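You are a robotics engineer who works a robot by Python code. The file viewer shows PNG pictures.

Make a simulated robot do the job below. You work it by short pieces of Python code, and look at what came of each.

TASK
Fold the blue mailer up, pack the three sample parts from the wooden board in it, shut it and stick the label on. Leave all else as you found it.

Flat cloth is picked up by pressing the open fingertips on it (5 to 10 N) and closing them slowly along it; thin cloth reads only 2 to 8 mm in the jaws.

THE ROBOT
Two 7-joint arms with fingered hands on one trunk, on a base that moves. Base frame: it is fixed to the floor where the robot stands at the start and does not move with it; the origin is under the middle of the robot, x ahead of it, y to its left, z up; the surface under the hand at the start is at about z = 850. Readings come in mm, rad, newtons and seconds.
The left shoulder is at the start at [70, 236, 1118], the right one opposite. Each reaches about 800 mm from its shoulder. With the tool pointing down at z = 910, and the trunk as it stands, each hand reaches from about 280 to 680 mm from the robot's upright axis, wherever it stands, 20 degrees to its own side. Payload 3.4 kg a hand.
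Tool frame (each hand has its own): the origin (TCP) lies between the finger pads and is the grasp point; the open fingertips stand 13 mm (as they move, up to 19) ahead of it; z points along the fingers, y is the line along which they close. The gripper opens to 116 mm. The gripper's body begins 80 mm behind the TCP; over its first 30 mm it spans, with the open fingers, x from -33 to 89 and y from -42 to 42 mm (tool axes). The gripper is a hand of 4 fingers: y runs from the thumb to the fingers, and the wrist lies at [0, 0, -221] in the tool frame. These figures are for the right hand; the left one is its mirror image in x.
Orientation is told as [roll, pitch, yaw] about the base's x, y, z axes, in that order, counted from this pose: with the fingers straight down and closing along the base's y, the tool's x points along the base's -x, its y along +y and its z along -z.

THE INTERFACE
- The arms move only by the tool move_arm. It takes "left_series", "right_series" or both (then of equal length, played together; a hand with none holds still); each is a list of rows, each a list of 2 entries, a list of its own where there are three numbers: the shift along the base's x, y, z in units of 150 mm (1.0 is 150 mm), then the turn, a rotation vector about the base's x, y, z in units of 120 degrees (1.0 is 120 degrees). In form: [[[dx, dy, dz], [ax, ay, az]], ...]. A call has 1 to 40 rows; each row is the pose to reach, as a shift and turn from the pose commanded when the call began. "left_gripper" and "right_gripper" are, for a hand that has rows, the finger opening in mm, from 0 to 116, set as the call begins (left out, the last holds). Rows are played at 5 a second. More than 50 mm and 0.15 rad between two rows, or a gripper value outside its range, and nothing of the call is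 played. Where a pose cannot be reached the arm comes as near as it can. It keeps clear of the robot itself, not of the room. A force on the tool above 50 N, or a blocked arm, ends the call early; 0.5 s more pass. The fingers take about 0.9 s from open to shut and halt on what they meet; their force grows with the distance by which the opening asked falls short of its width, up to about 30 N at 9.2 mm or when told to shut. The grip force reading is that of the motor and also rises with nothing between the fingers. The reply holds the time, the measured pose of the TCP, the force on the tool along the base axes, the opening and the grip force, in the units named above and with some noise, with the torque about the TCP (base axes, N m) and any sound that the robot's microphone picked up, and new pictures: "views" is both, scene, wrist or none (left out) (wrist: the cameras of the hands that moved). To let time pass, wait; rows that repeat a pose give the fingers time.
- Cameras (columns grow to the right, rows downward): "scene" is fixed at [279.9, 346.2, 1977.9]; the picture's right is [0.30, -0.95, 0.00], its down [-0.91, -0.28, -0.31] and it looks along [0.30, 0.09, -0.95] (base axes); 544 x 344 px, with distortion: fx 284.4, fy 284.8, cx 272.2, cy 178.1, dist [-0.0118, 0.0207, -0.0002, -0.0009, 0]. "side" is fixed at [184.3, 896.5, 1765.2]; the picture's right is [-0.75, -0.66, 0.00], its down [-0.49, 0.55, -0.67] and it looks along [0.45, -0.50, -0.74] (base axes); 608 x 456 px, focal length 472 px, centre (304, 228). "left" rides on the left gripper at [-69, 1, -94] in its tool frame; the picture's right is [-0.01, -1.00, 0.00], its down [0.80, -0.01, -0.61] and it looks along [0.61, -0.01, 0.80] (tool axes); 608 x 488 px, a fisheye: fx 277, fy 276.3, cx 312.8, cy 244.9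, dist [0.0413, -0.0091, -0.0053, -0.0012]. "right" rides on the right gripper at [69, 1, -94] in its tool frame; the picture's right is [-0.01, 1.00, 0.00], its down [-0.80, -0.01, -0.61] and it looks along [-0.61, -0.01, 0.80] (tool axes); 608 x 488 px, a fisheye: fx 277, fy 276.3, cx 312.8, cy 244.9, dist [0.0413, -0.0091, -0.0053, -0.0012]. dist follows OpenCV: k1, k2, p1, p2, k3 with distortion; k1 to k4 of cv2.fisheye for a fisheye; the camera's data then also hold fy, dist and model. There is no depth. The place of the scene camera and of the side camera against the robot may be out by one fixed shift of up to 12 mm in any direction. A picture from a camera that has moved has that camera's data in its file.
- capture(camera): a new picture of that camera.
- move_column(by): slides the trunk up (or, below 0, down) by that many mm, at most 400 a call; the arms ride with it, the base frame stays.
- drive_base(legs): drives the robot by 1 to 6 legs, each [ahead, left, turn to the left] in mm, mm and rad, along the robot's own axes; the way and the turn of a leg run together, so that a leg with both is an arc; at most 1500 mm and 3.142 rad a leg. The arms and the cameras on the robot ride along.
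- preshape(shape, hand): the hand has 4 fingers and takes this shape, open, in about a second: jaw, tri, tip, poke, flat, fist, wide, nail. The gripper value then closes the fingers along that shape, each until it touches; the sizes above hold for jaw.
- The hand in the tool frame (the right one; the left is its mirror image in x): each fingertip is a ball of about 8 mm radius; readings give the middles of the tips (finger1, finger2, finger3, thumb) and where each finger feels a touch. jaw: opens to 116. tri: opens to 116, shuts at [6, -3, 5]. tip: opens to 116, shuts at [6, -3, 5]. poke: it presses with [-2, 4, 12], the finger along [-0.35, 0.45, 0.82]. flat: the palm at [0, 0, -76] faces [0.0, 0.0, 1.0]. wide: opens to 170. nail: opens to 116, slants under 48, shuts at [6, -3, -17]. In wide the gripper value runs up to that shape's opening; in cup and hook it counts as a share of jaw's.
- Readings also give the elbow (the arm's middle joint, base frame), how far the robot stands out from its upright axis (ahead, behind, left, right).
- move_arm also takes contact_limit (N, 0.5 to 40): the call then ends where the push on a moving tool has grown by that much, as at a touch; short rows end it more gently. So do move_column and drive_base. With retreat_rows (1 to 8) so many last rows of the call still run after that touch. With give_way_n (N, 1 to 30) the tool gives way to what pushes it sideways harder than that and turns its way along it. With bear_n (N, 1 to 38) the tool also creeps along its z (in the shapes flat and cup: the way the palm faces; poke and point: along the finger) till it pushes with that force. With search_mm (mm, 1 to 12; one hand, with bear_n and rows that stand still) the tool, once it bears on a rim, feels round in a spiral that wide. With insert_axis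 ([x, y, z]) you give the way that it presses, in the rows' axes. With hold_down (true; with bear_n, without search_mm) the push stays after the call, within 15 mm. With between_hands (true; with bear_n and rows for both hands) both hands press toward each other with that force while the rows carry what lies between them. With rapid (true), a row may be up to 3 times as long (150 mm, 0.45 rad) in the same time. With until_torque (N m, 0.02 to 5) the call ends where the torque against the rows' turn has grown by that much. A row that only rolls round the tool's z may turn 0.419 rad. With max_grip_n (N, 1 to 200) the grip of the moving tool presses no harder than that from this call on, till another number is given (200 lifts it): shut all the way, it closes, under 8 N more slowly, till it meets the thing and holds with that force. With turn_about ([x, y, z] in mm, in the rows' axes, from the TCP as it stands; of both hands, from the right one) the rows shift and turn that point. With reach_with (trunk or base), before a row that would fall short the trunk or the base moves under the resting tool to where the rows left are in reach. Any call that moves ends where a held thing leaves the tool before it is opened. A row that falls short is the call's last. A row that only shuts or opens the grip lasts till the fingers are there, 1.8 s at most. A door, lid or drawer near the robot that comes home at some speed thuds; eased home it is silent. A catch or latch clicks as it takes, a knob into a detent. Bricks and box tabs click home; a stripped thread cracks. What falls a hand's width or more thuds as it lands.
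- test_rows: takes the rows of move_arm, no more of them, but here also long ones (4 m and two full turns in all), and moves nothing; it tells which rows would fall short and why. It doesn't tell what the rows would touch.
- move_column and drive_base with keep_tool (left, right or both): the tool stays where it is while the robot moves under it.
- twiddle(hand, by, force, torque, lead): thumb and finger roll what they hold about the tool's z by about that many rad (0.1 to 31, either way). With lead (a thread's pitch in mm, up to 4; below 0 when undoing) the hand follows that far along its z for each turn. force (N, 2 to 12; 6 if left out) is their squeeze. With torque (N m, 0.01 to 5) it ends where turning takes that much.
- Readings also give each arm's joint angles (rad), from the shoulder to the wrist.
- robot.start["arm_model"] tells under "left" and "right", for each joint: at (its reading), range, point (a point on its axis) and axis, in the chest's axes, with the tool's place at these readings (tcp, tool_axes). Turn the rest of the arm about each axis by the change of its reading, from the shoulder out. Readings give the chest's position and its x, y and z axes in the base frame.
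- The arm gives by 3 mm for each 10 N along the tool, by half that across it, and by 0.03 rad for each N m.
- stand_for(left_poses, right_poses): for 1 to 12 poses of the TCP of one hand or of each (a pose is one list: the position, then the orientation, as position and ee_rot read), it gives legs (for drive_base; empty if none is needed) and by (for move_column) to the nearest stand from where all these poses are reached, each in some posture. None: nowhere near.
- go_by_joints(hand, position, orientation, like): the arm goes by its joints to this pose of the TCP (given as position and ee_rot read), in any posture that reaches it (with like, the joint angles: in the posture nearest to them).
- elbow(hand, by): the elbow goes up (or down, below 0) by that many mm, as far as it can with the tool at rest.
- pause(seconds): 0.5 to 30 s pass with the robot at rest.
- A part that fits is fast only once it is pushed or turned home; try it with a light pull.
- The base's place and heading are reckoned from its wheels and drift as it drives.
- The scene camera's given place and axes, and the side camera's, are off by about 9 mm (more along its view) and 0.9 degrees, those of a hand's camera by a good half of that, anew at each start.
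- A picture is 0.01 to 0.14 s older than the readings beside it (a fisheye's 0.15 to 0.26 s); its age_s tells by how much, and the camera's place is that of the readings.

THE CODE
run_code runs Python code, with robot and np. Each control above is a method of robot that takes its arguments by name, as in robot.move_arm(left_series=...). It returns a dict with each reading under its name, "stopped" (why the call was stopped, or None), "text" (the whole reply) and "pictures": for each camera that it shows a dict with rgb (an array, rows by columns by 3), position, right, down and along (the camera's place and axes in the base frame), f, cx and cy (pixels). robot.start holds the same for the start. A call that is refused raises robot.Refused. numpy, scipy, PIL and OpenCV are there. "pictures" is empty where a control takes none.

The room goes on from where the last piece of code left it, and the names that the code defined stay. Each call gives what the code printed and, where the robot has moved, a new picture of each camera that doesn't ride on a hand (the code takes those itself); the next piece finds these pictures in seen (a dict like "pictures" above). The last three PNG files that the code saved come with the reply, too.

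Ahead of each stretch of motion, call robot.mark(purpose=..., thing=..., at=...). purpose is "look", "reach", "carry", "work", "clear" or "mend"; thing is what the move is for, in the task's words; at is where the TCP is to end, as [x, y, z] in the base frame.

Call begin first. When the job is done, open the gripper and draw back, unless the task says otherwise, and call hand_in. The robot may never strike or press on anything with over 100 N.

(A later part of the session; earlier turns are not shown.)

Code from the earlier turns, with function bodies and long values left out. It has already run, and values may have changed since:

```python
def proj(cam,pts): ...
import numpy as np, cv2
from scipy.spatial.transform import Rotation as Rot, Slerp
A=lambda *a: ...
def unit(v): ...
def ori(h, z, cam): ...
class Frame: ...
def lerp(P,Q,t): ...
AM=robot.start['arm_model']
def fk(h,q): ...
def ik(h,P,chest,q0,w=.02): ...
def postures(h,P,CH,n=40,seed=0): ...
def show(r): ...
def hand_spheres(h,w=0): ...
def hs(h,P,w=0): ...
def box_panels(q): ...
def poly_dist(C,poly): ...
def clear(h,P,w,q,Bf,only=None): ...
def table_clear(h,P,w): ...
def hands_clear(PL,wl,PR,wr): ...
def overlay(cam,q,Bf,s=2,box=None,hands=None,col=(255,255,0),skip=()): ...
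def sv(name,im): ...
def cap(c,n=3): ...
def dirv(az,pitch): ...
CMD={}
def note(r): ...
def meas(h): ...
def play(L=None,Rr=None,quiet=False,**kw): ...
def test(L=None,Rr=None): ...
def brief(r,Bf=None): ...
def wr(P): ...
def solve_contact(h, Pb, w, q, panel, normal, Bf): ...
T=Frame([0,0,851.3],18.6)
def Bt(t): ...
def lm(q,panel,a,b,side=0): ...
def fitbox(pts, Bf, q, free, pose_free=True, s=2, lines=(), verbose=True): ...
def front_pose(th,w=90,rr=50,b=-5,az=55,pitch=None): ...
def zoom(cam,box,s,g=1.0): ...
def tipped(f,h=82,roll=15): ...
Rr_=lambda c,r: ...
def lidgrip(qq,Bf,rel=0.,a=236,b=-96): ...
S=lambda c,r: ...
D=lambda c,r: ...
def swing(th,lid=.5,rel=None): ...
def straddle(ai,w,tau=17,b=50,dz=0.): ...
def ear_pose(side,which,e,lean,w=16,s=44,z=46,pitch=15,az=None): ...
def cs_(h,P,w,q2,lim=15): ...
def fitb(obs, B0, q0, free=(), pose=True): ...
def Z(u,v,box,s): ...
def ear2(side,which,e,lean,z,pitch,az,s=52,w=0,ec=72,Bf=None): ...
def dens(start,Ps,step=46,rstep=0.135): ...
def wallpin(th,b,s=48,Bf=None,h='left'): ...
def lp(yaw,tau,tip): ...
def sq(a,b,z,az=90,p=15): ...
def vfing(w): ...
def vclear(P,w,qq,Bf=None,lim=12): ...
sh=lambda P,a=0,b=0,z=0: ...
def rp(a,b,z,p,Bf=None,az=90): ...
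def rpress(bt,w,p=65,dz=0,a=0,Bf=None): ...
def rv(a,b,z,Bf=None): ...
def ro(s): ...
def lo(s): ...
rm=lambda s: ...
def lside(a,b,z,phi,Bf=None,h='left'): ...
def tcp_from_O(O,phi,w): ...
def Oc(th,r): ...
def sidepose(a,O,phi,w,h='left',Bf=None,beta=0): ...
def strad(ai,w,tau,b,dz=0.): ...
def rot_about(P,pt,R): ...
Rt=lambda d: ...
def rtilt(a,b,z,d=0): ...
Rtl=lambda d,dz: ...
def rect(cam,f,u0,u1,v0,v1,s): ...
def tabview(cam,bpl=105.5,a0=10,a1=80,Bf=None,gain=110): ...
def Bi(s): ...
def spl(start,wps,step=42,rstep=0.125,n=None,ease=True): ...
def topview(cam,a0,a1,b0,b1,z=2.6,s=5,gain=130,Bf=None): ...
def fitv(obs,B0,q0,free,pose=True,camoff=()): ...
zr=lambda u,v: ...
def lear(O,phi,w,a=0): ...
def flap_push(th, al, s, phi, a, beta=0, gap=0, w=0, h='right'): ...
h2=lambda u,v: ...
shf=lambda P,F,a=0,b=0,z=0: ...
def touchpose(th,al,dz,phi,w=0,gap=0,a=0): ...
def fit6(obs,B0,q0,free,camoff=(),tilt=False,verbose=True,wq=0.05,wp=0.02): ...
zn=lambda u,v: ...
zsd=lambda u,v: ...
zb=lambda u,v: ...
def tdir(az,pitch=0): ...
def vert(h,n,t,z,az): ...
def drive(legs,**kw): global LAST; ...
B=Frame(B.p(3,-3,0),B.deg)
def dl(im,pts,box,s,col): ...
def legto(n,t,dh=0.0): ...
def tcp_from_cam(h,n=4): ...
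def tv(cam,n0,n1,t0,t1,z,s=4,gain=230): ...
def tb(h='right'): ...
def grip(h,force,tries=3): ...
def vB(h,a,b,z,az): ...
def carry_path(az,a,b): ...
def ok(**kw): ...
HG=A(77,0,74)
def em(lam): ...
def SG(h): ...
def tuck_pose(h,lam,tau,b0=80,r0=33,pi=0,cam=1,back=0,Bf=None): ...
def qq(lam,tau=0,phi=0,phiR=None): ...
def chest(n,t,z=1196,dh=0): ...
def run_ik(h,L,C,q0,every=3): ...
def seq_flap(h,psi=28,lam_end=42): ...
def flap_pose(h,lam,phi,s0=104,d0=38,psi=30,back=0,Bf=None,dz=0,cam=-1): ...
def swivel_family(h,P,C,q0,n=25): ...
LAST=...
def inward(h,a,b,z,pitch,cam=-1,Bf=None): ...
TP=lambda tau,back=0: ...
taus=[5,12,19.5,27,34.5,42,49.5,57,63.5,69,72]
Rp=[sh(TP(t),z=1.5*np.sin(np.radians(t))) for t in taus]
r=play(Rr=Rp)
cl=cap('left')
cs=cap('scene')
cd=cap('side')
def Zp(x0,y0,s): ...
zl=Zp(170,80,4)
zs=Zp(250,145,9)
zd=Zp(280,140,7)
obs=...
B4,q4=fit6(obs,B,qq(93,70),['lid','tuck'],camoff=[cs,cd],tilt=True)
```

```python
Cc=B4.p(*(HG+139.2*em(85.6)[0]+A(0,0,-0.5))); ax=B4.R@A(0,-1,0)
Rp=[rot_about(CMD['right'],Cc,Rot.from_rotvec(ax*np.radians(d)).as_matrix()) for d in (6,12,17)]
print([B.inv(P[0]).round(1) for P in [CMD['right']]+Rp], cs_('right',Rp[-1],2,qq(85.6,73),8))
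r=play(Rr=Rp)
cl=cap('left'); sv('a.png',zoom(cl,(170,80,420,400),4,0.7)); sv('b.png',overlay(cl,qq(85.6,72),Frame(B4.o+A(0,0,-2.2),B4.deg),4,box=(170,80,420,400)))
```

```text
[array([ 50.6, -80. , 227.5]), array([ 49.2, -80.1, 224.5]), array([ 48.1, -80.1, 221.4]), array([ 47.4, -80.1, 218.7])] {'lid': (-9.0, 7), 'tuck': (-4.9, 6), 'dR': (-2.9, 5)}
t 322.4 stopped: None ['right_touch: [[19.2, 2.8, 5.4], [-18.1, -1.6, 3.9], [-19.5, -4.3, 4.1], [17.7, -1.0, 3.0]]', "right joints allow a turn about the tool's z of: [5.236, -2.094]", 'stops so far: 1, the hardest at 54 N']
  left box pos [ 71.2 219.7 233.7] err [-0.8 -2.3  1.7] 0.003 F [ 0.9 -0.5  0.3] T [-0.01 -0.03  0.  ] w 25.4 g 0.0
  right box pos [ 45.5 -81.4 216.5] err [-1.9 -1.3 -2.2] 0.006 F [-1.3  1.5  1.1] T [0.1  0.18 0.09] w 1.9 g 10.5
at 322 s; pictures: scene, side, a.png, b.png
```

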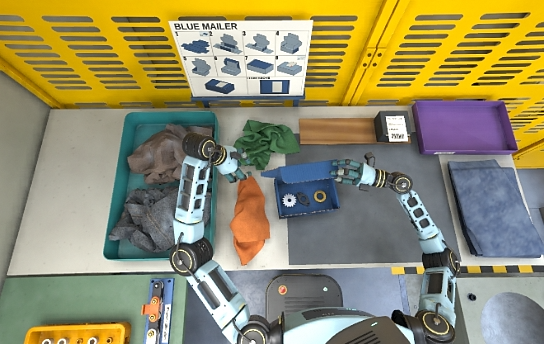

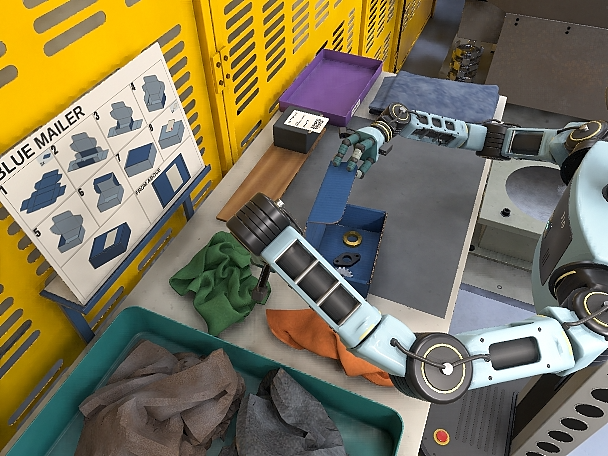

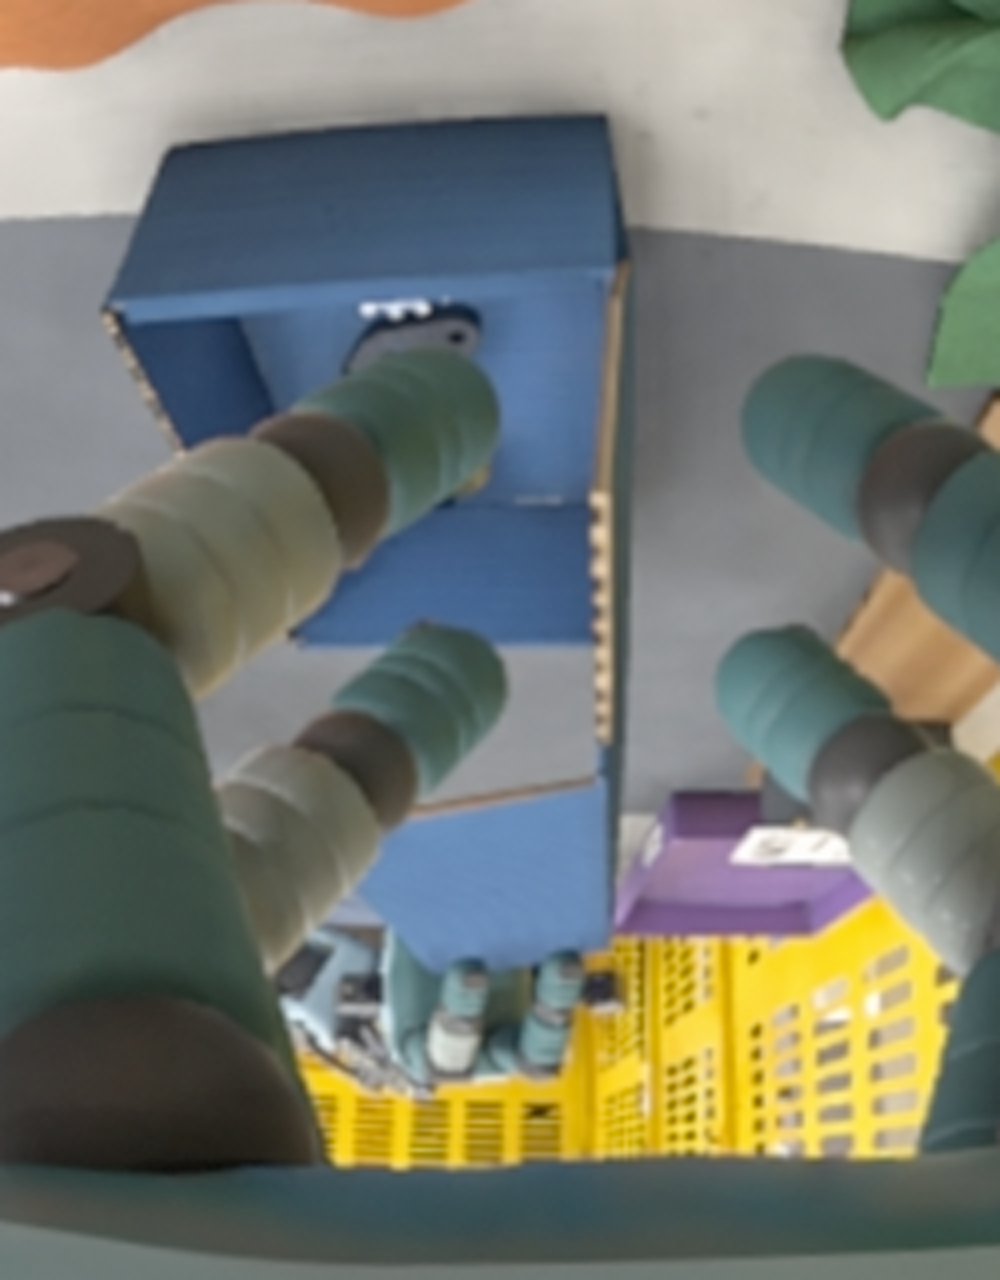

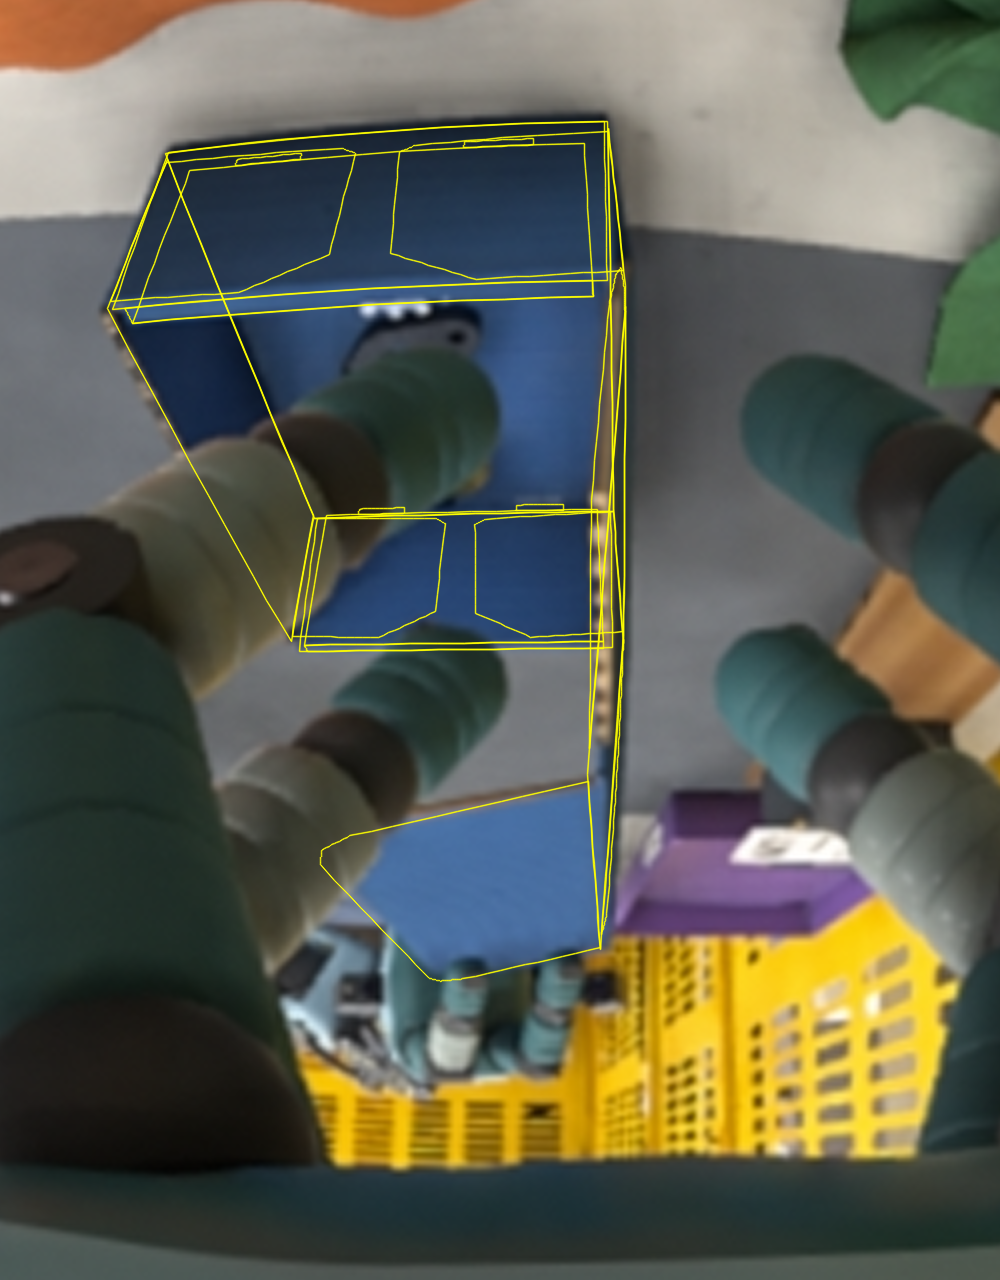

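```python
Bprev=B; B=Frame(B4.o,B4.deg)
P0=CMD['right']; print(B.inv(P0[0]).round(1))
R1=sh(P0,a=3,z=14); R2=sh(P0,a=7,b=-2,z=32); R3=sh(P0,a=6,b=-52,z=42)
Hr=flap_pose('right',92,0,psi=28,back=50); Hl=flap_pose('left',92,0,psi=28,back=50)
mid=lerp(R3,Hr,0.5); mid=(B.p(66,-158,252),mid[1])
Rp=[sh(P0,z=3),R1,R2]+spl(R2,[R3,mid,Hr],n=20)
Lm=(lerp(CMD['left'],Hl,0.5)[0],None)
zL=unit(CMD['left'][1][:,2]+Hl[1][:,2]); Lm=(Lm[0],ori('left',zL,B.R@A(1,0,0)))
Lp=spl(CMD['left'],[Lm,Hl],n=len(Rp),ease=False)
def steps(h,Ps):
    Q=[CMD[h]]+Ps
    return round(max(np.linalg.norm(b[0]-a[0]) for a,b in zip(Q[:-1],Q[1:])),1),round(max(np.linalg.norm(Rot.from_matrix(b[1]@a[1].T).as_rotvec()) for a,b in zip(Q[:-1],Q[1:])),3)
print(steps('right',Rp),steps('left',Lp))
for i,P in enumerate(Rp): print(i,B.inv(P[0]).round(0),cs_('right',P,50,qq(92,34),20))
print([ (i,cs_('left',P,26,qq(92,34),22)) for i,P in enumerate(Lp) if cs_('left',P,26,qq(92,34),22)])
ok(L=Lp,Rr=Rp)
```

```text
[ 35.4 -74.5 218.7]
(np.float64(35.1), np.float64(0.116)) (np.float64(3.2), np.float64(0.134))
0 [ 35. -74. 222.] {'lid': (19.1, 7), 'tuck': (-9.0, 7)}
1 [ 38. -74. 233.] {'lid': (16.5, 7), 'tuck': (-7.1, 5)}
2 [ 42. -76. 251.] {'lid': (13.2, 7), 'tuck': (7.9, 7)}
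3 [ 41. -99. 255.] {'lid': (15.4, 7), 'tuck': (6.6, 7), 'dR': (18.0, 7)}
4 [  46. -134.  261.] {}
5 [  51. -142.  260.] {}
6 [  54. -146.  259.] {}
7 [  56. -149.  258.] {}
8 [  58. -151.  257.] {}
9 [  59. -153.  256.] {}
10 [  61. -155.  255.] {}
11 [  63. -156.  254.] {}
12 [  65. -157.  253.] {}
13 [  67. -158.  251.] {}
14 [  70. -160.  249.] {}
15 [  72. -161.  246.] {}
16 [  74. -162.  243.] {}
17 [  76. -163.  240.] {}
18 [  78. -163.  236.] {}
19 [  79. -164.  232.] {}
20 [  81. -164.  228.] {}
21 [  82. -164.  224.] {}
22 [  82. -164.  222.] {}
[]
23 rows: right hand would fall short: row 14, 15, 16, 17, 18, 19, 20, 21, 22, 23 (row 14: the arm is stretched; short by 3.0 mm and 0.087 rad; the last pose is in reach with the trunk moved by 50.0 mm; with reach_with the robot looks for a place from which the rows are in reach)
at 322 s; pictures: scene, side
```

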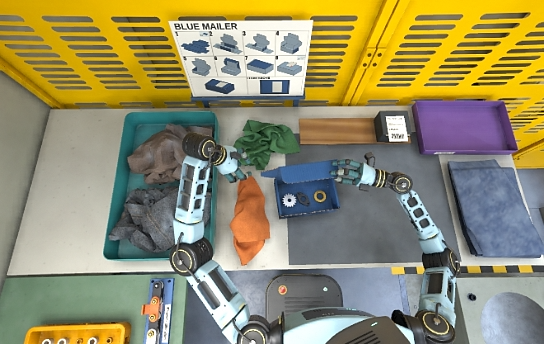

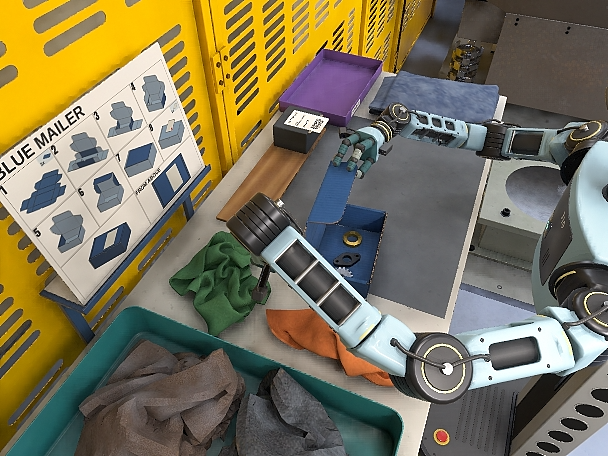

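```python
for n_,t_,dh,z_ in [(155,22,7,1122),(162,22,7,1122),(155,22,7,1140),(150,40,6,1122)]:
    C=chest(n_,t_,z_,dh); print('==',n_,t_,dh,z_)
    for h,q0 in (('left',[1.6,.75,-1.45,1.15,-1.14,1.5,-2.6]),('right',[1.6,0.4,-1.4,.8,-1.2,1.6,-2.7])):
        L=[flap_pose(h,92,0,back=50,psi=28),flap_pose(h,92,0,psi=28)]+[flap_pose(h,92,f,psi=28) for f in (24,48,72,95)]+[flap_pose(h,l,95,psi=28) for l in (85,77,69,62,55,48)]
        q=np.array(q0); rg=np.array(AM[h]['range']); s=''
        for i,P in enumerate(L):
            q,e,er,el=ik(h,P,C,q); mg=np.minimum(q-rg[:,0],rg[:,1]-q)
            if i in (0,1,9,10,11): s+=' | %d e%.0f j4=%.2f j%d %.2f el%s'%(i,e,q[3],mg.argmin()+1,mg.min(),T.inv(el).round(0)[1:].astype(int))
        print(h,s)
```

```text
== 155 22 7 1122
left  | 0 e0 j4=0.84 j6 0.30 el[398 328] | 1 e0 j4=0.96 j7 0.37 el[404 307] | 9 e0 j4=2.29 j4 0.22 el[442 326] | 10 e0 j4=2.36 j4 0.15 el[439 315] | 11 e0 j4=2.39 j5 0.02 el[427 317]
right  | 0 e0 j4=0.82 j6 0.28 el[-275  323] | 1 e0 j4=0.95 j7 0.38 el[-281  301] | 9 e0 j4=2.28 j4 0.23 el[-331  309] | 10 e0 j4=2.35 j4 0.16 el[-329  298] | 11 e0 j4=2.38 j5 0.02 el[-311  315]
== 162 22 7 1122
left  | 0 e0 j4=0.90 j6 0.31 el[407 326] | 1 e0 j4=1.02 j7 0.40 el[412 306] | 9 e0 j4=2.32 j4 0.20 el[444 326] | 10 e0 j4=2.38 j4 0.13 el[440 315] | 11 e0 j4=2.41 j5 0.02 el[427 317]
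right  | 0 e0 j4=0.89 j6 0.29 el[-284  321] | 1 e0 j4=1.01 j6 0.40 el[-289  299] | 9 e0 j4=2.31 j4 0.21 el[-331  309] | 10 e0 j4=2.37 j4 0.14 el[-328  298] | 11 e0 j4=2.40 j5 0.02 el[-310  314]
== 155 22 7 1140
left  | 0 e0 j4=0.88 j7 0.33 el[404 337] | 1 e0 j4=0.99 j7 0.37 el[408 317] | 9 e0 j4=2.29 j4 0.22 el[442 331] | 10 e0 j4=2.35 j5 0.14 el[439 319] | 11 e0 j4=2.37 j5 0.02 el[412 349]
right  | 0 e0 j4=0.87 j6 0.31 el[-282  331] | 1 e0 j4=0.97 j7 0.37 el[-285  310] | 9 e0 j4=2.28 j4 0.23 el[-331  313] | 10 e0 j4=2.34 j5 0.11 el[-328  301] | 11 e0 j4=2.36 j5 0.02 el[-295  346]
== 150 40 6 1122
left  | 0 e0 j4=0.86 j6 0.32 el[410 328] | 1 e0 j4=0.97 j7 0.41 el[415 308] | 9 e0 j4=2.26 j4 0.25 el[443 333] | 10 e0 j4=2.33 j4 0.19 el[439 323] | 11 e0 j4=2.35 j5 0.04 el[430 311]
right  | 0 e0 j4=0.72 j6 0.25 el[-253  325] | 1 e0 j4=0.87 j7 0.32 el[-263  302] | 9 e0 j4=2.29 j4 0.22 el[-332  303] | 10 e0 j4=2.36 j4 0.15 el[-331  291] | 11 e0 j4=2.40 j5 0.02 el[-308  330]
at 322 s; pictures: none, as the robot has not moved
```

```python
R3=sh(P0,a=8,b=-66,z=40)
Rp=[sh(P0,z=4),R1,R2,sh(P0,a=7,b=-26,z=38),sh(P0,a=8,b=-54,z=40),R3]
robot.mark(purpose="clear",thing="tuck flap",at=[float(x) for x in R3[0]])
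r=play(Rr=Rp,right_gripper=50)
cl=cap('left'); sv('a.png',zoom(cl,(170,80,420,400),4,0.7)); sv('b.png',overlay(cl,qq(92,34),Frame(B.o+A(0,0,-2.2),B.deg),4,box=(170,80,420,400)))
```

```text
t 324.1 stopped: None ["right joints allow a turn about the tool's z of: [5.061, -2.094]", 'stops so far: 1, the hardest at 54 N']
  left box pos [ 71.8 223.6 233.7] err [-0.9 -2.8  1.7] 0.003 F [-0.2  0.5  0.1] T [-0.02 -0.02  0.01] w 25.4 g 0.1
  right box pos [  42.3 -142.8  255.5] err [-1.1 -2.3 -3.2] 0.006 F [0.7 0.5 0.2] T [ 0.01  0.03 -0.04] w 49.7 g 0.1
at 324 s; pictures: scene, side, a.png, b.png
```

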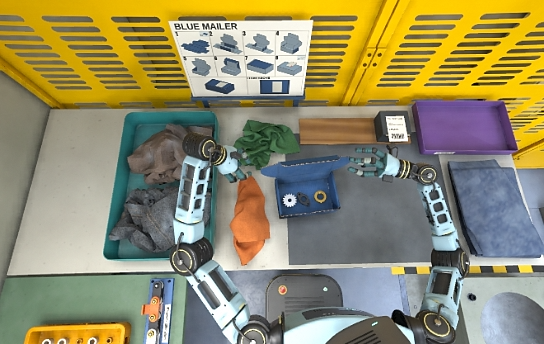

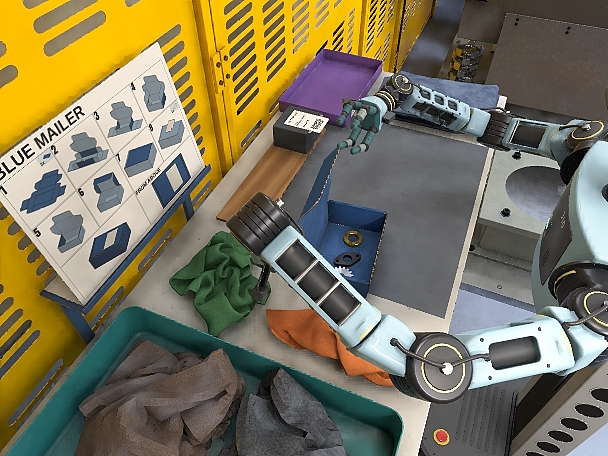

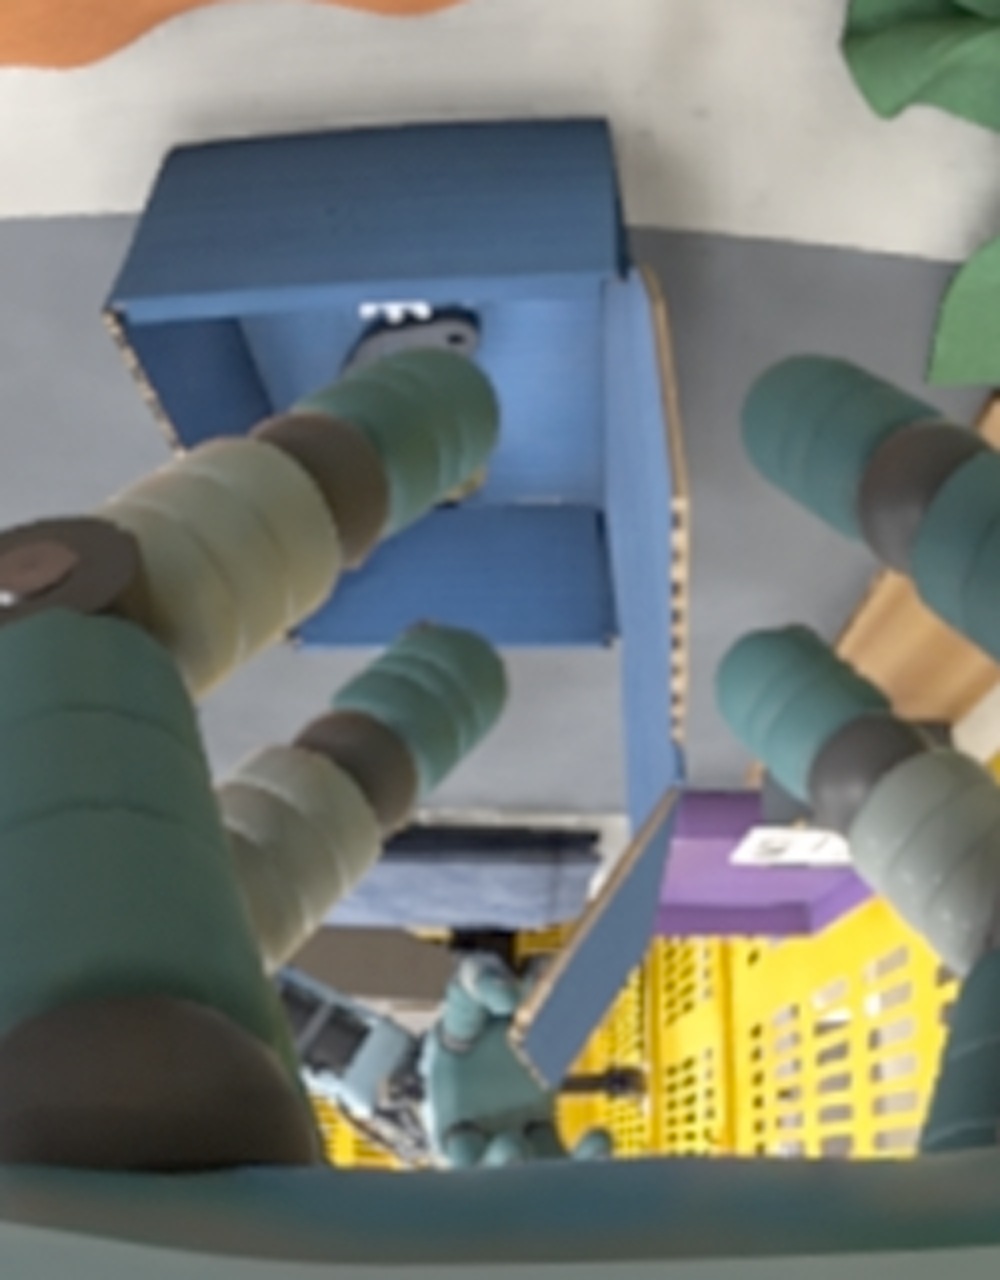

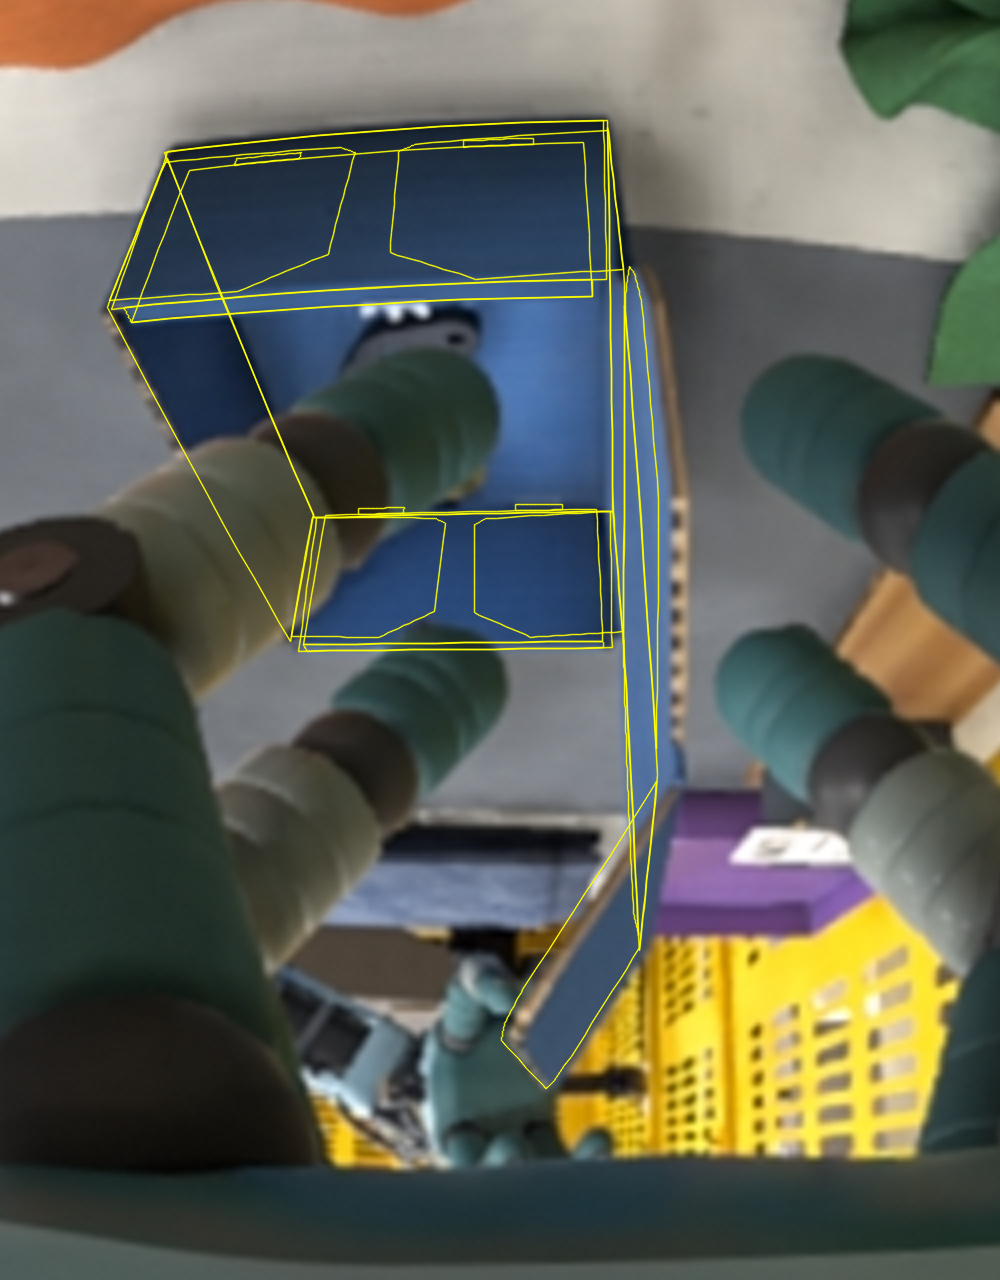

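```python
obs=[(cl,None,(73.2,114.7,0),zl(608,118),1),(cl,None,(-73.2,114.7,0),zl(170,150),.7),(cl,'F',2,zl(111,314),1),(cl,'dL',5,zl(681,498),1),(cl,'dL',6,zl(678,744),1),(cl,'tuck',7,zl(675,788),1),(cl,'tuck',5,zl(516,1036),.7),(cl,'tuck',2,zl(548,1088),.5),(cl,None,(-68,-114.7,76),zl(298,645),.6),(cl,None,(68,-114.7,76),zl(608,645),.6)]
B5,q5=fit6(obs,B,qq(94,37),['lid','tuck'],tilt=True)
robot.mark(purpose="reach",thing="dust flaps of the lid (square up to the mailer)",at=[float(x) for x in flap_pose('right',94,0)[0]])
hd=np.degrees(LAST['robot x, y, heading'][2])
leg=legto(154,28,np.radians(B.deg-hd)); print(leg)
r=drive([leg],keep_tool='both')
for h in CMD: CMD[h]=meas(h); tb(h); print(LAST[h+'_joint angles'])
cl=cap('left'); sv('a.png',zoom(cl,(170,80,420,400),4,0.7)); sv('b.png',overlay(cl,q5,Frame(B5.o+A(0,0,-2.2),B5.deg),4,box=(170,80,420,400)))
```

```text
T [660.6  84.8   0. ] yaw 6.8 d [ 0.4  0.6 -0.4] dz,rx,ry [ 0.1 -0.2  0.7] {'lid': 0.9, 'tuck': 35.5} off [] 
err [0.9 1.  1.  0.6 1.8 1.  2.  1.1 2.6 1.6]
[13.801864578268953, -12.817923071055905, 0.13083184651716692]
robot [154.  30.] 7.6
t 325.9 stopped: None ['stops so far: 1, the hardest at 54 N']
  left box pos [ 71.3 224.4 234. ] err [0. 0. 0.] 0.0 F [ 0.1  0.6 -0.4] T [ 0.02 -0.02  0.  ] w 25.4 g 0.1
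  right box pos [  42.3 -143.4  255.9] err [0. 0. 0.] 0.0 F [ 0.  -1.1  0. ] T [ 0.03 -0.   -0.01] w 49.7 g 0.1
left T [703.  315.8 234. ] elbow [415. 430. 304.] tips [[-19.3, 20.6, 4.4], [19.6, 21.0, 3.4], [18.5, -21.0, 5.3], [-18.2, -21.1, 4.3]]
[1.656, 0.578, -1.077, 0.913, -1.396, 1.885, 0.421]
right T [720.2 -52.8 255.9] elbow [ 411. -395.  161.] tips [[19.2, 32.8, 6.0], [-18.8, 32.9, 5.1], [-19.0, -33.1, 4.3], [19.5, -33.0, 4.2]]
[0.703, 0.948, -0.45, 1.723, -0.801, 0.873, -0.974]
at 326 s; pictures: scene, side, a.png, b.png
```

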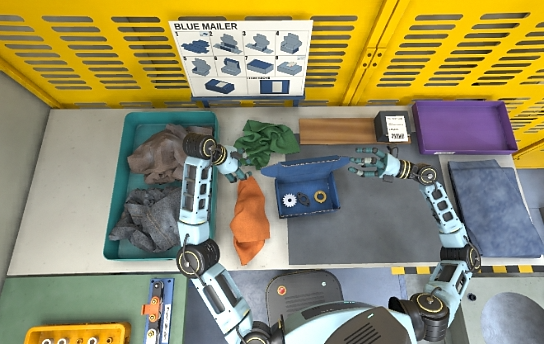

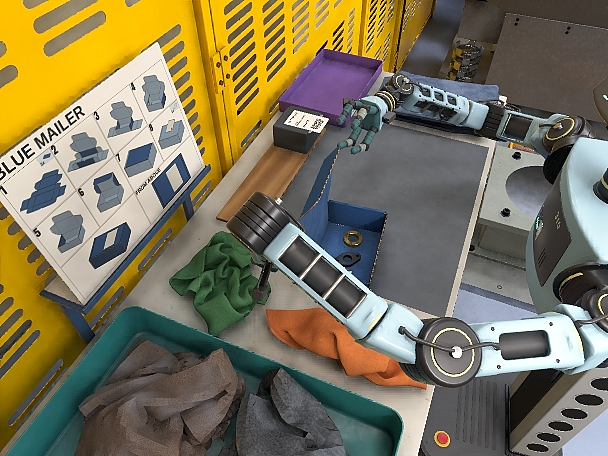

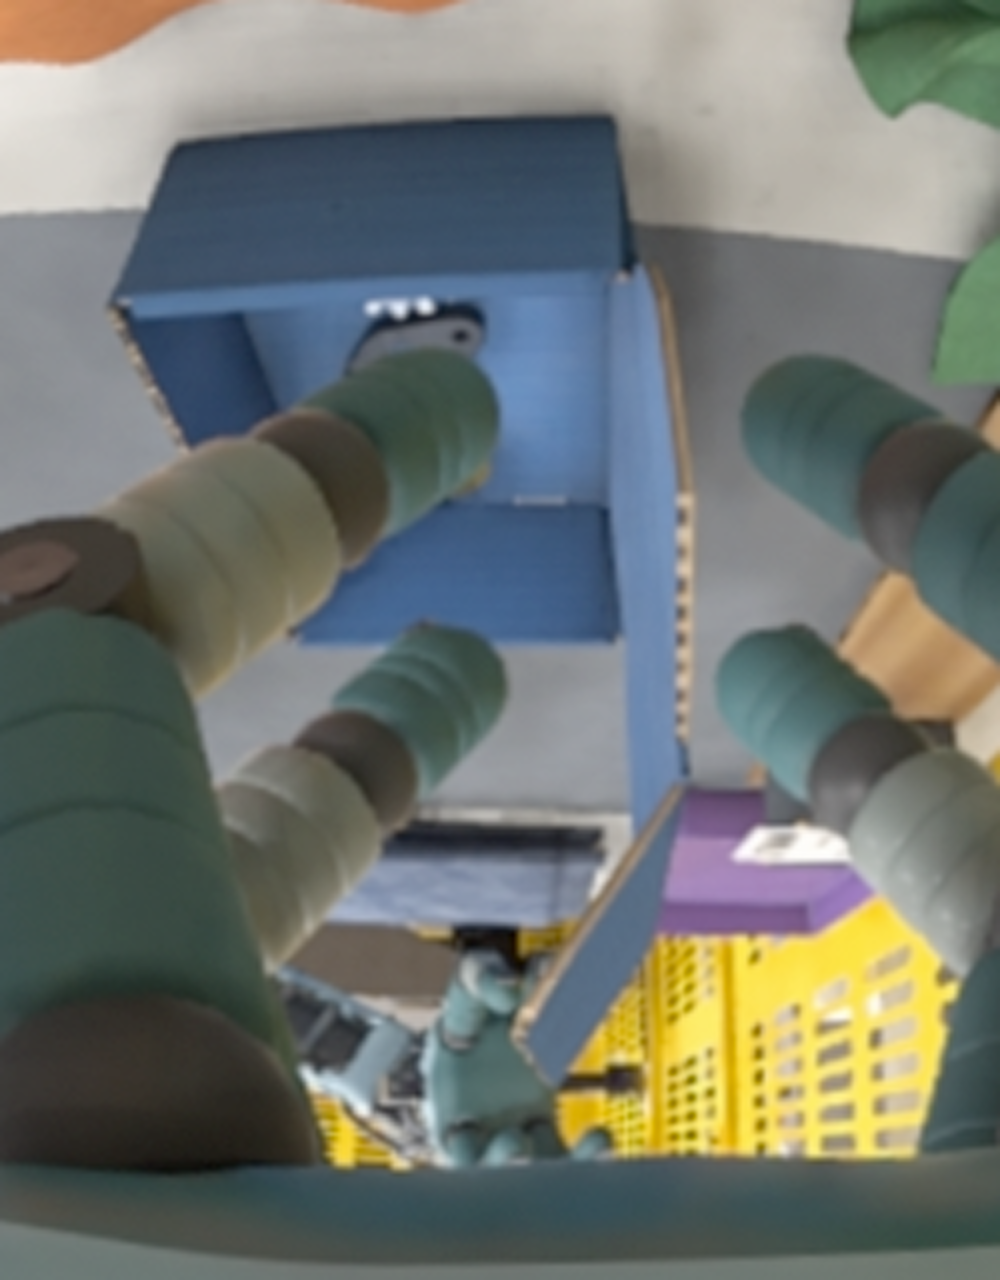

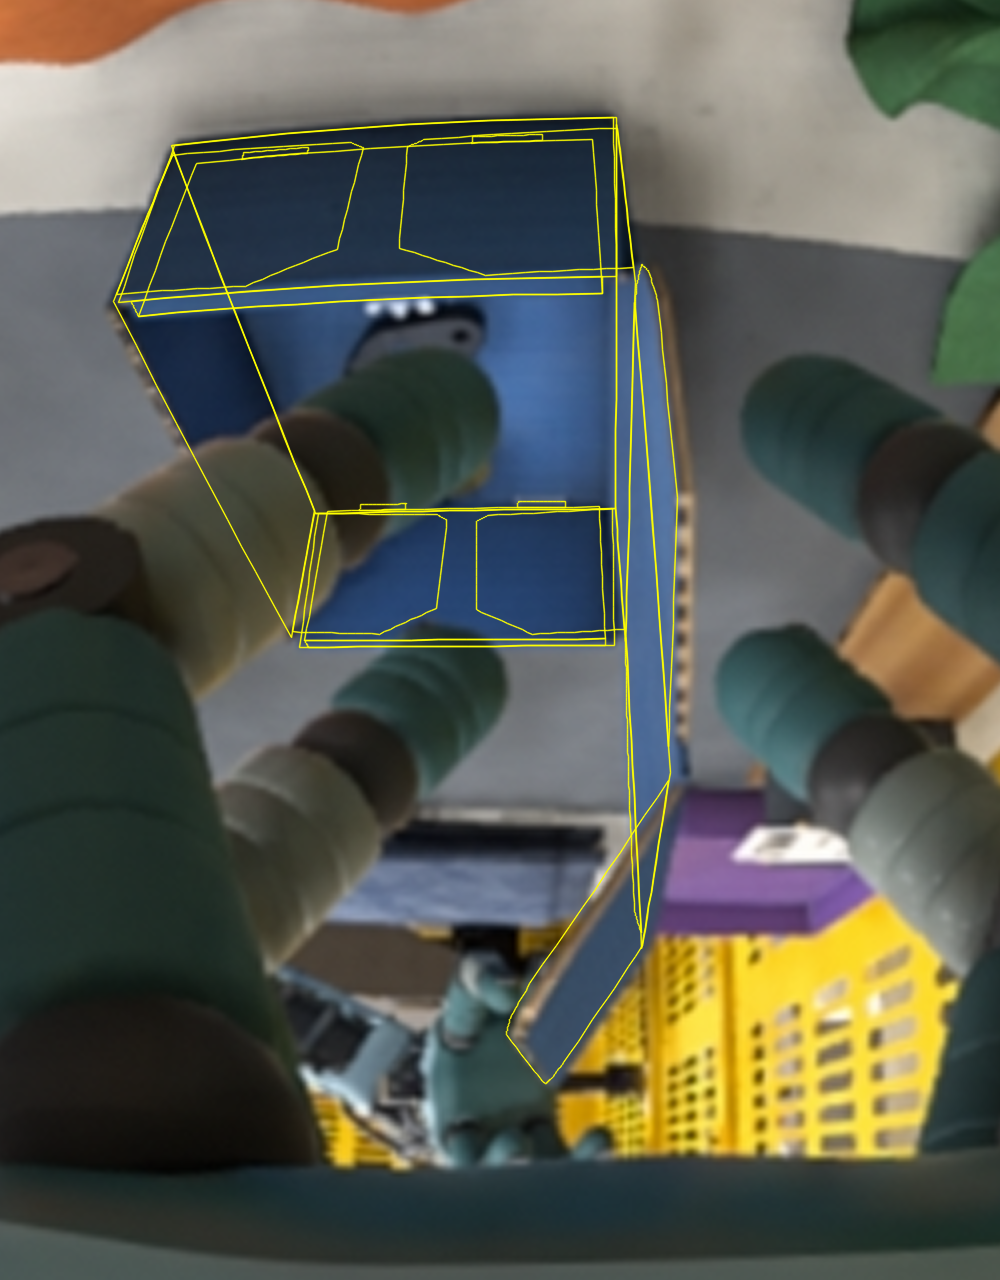

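```python
B=Frame(B5.o,B5.deg+0.1); LAM=93.5; PSI=30
Hr=flap_pose('right',LAM,0,psi=PSI,back=48); Hl=flap_pose('left',LAM,0,psi=PSI,back=48)
mid=lerp(CMD['right'],Hr,0.5); mid=(B.p(64,-160,246),mid[1])
zL=unit(CMD['left'][1][:,2]+Hl[1][:,2]); Lm=(lerp(CMD['left'],Hl,0.45)[0],ori('left',zL,B.R@A(1,0,0)))
Lp=spl(CMD['left'],[Lm,Hl],n=23,ease=False); Rp=spl(CMD['right'],[mid,Hr],n=23)
print(steps('right',Rp),steps('left',Lp))
for h,Pp in (('left',Lp),('right',Rp)): print([ (i,cs_(h,P,26,qq(LAM,37),18)) for i,P in enumerate(Pp) if cs_(h,P,26,qq(LAM,37),18)])
tail=lambda h:[flap_pose(h,LAM,0,psi=PSI)]+[flap_pose(h,LAM,f,psi=PSI) for f in (25,50,75,100)]+[flap_pose(h,l,100,psi=PSI) for l in (85,76,68,60,54,48)]
ok(L=Lp+tail('left'),Rr=Rp+tail('right'))
print(hands_clear(flap_pose('left',60,102,psi=PSI),24,flap_pose('right',60,102,psi=PSI),24))
```

```text
(np.float64(3.4), np.float64(0.091)) (np.float64(3.2), np.float64(0.134))
[]
[]
34 rows: every row is in reach
33.3
at 326 s; pictures: scene, side
```

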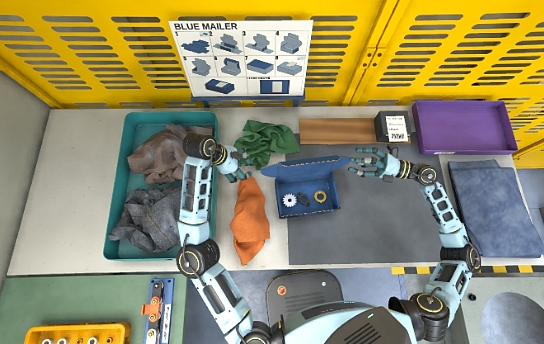

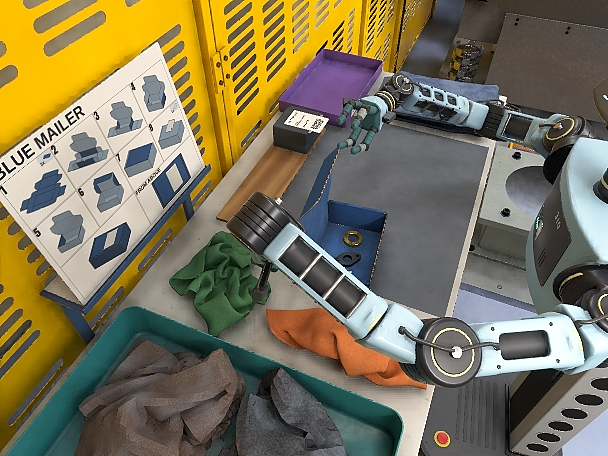

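```python
robot.mark(purpose="reach",thing="the two dust flaps of the lid",at=[float(x) for x in flap_pose('right',LAM,0,psi=PSI)[0]])
r=play(L=Lp,Rr=Rp,left_gripper=22,right_gripper=22)
cr=cap('right'); cl=cap('left'); qc=qq(LAM,37); sv('a.png',overlay(cr,qc,B,2)); sv('b.png',overlay(cl,qc,B,2))
```

```text
t 332.0 stopped: None ["left joints allow a turn about the tool's z of: [0.349, -5.585]", "right joints allow a turn about the tool's z of: [5.585, -0.349]", 'stops so far: 1, the hardest at 54 N']
  left box pos [ 84.5 166.5 219.3] err [-1.4  2.   0. ] 0.003 F [-0.7 -0.7 -0.1] T [-0.02  0.03 -0.01] w 21.6 g 0.0
  right box pos [  86.5 -162.6  219.2] err [ 0.7  1.9 -0.1] 0.005 F [-0.1 -0.2 -1. ] T [ 0.    0.01 -0.02] w 21.0 g 0.1
at 332 s; pictures: scene, side, a.png, b.png
```

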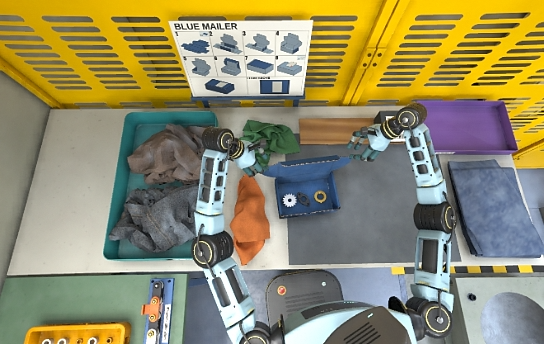

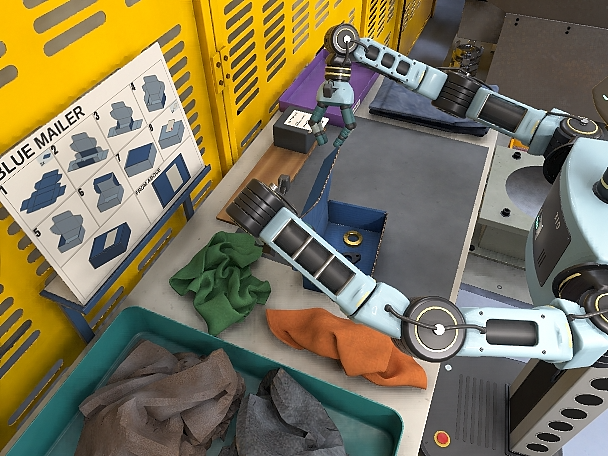

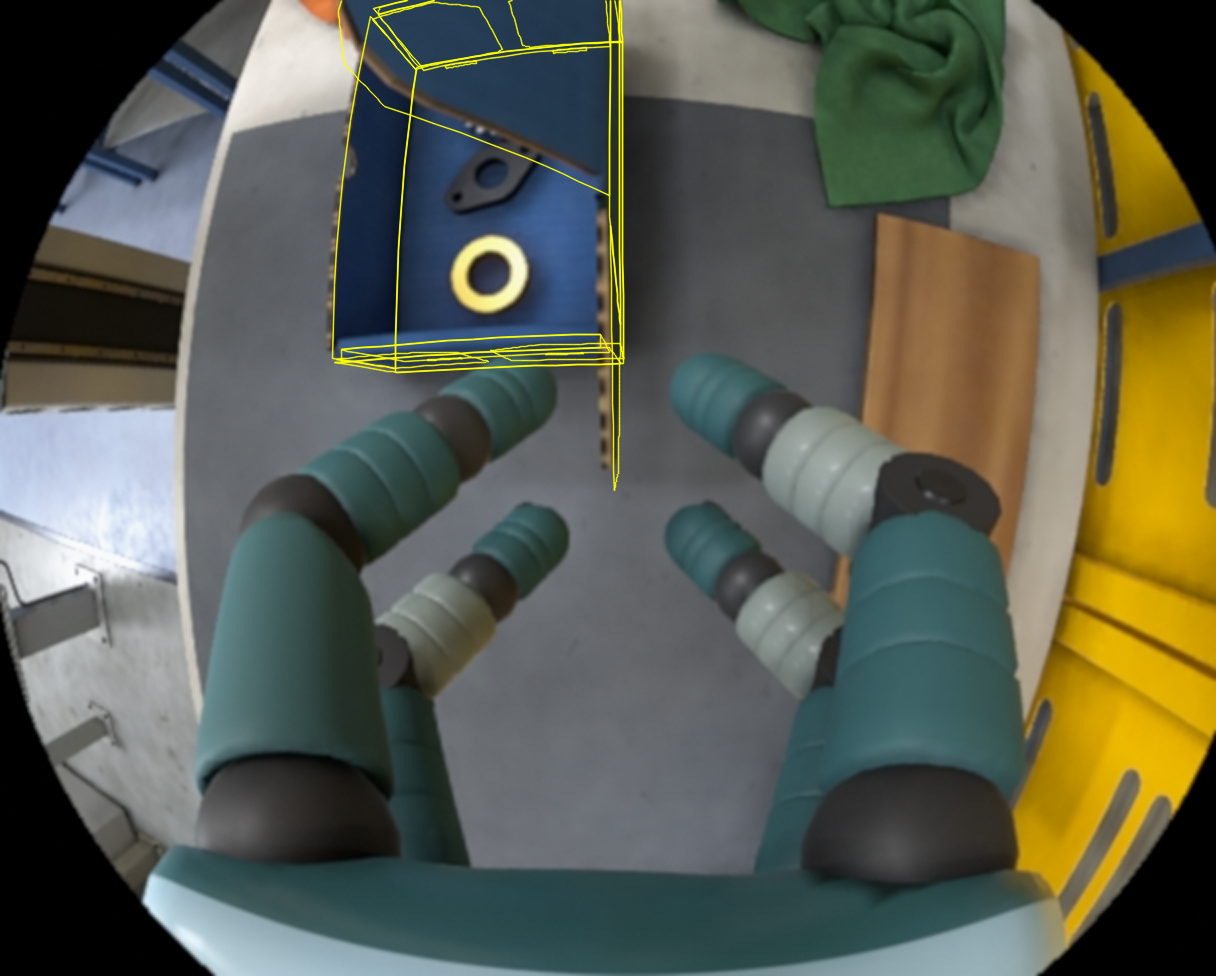

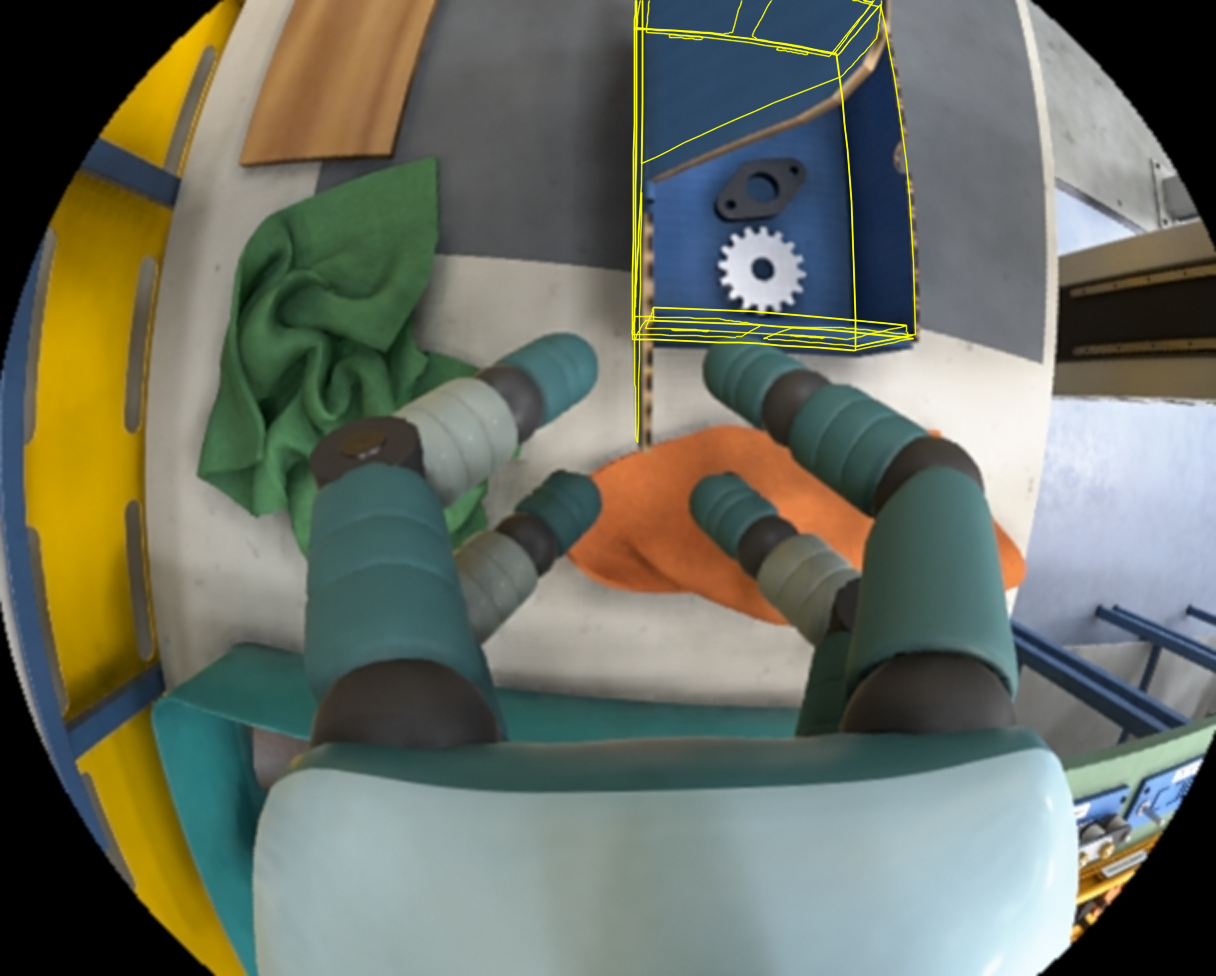

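```python
def marks(cam,h,im,x0,y0,s):
    P=meas(h)
    for tp in LAST[h+'_fingertips']:
        c=P[0]+P[1]@np.array(tp); uv=(np.array(proj(cam,c[None])).ravel()-[x0,y0]+0.5)*s
        d=np.linalg.norm(c-cam['position']); cv2.circle(im,(int(uv[0]),int(uv[1])),int(8/d*277*s),(255,0,0),1)
    return im
sv('a.png',marks(cr,'right',zoom(cr,(150,0,390,300),4,0.7),150,0,4)); sv('b.png',marks(cl,'left',zoom(cl,(250,0,490,300),4,0.7),250,0,4))
```

```text
at 332 s; pictures: a.png, b.png
```

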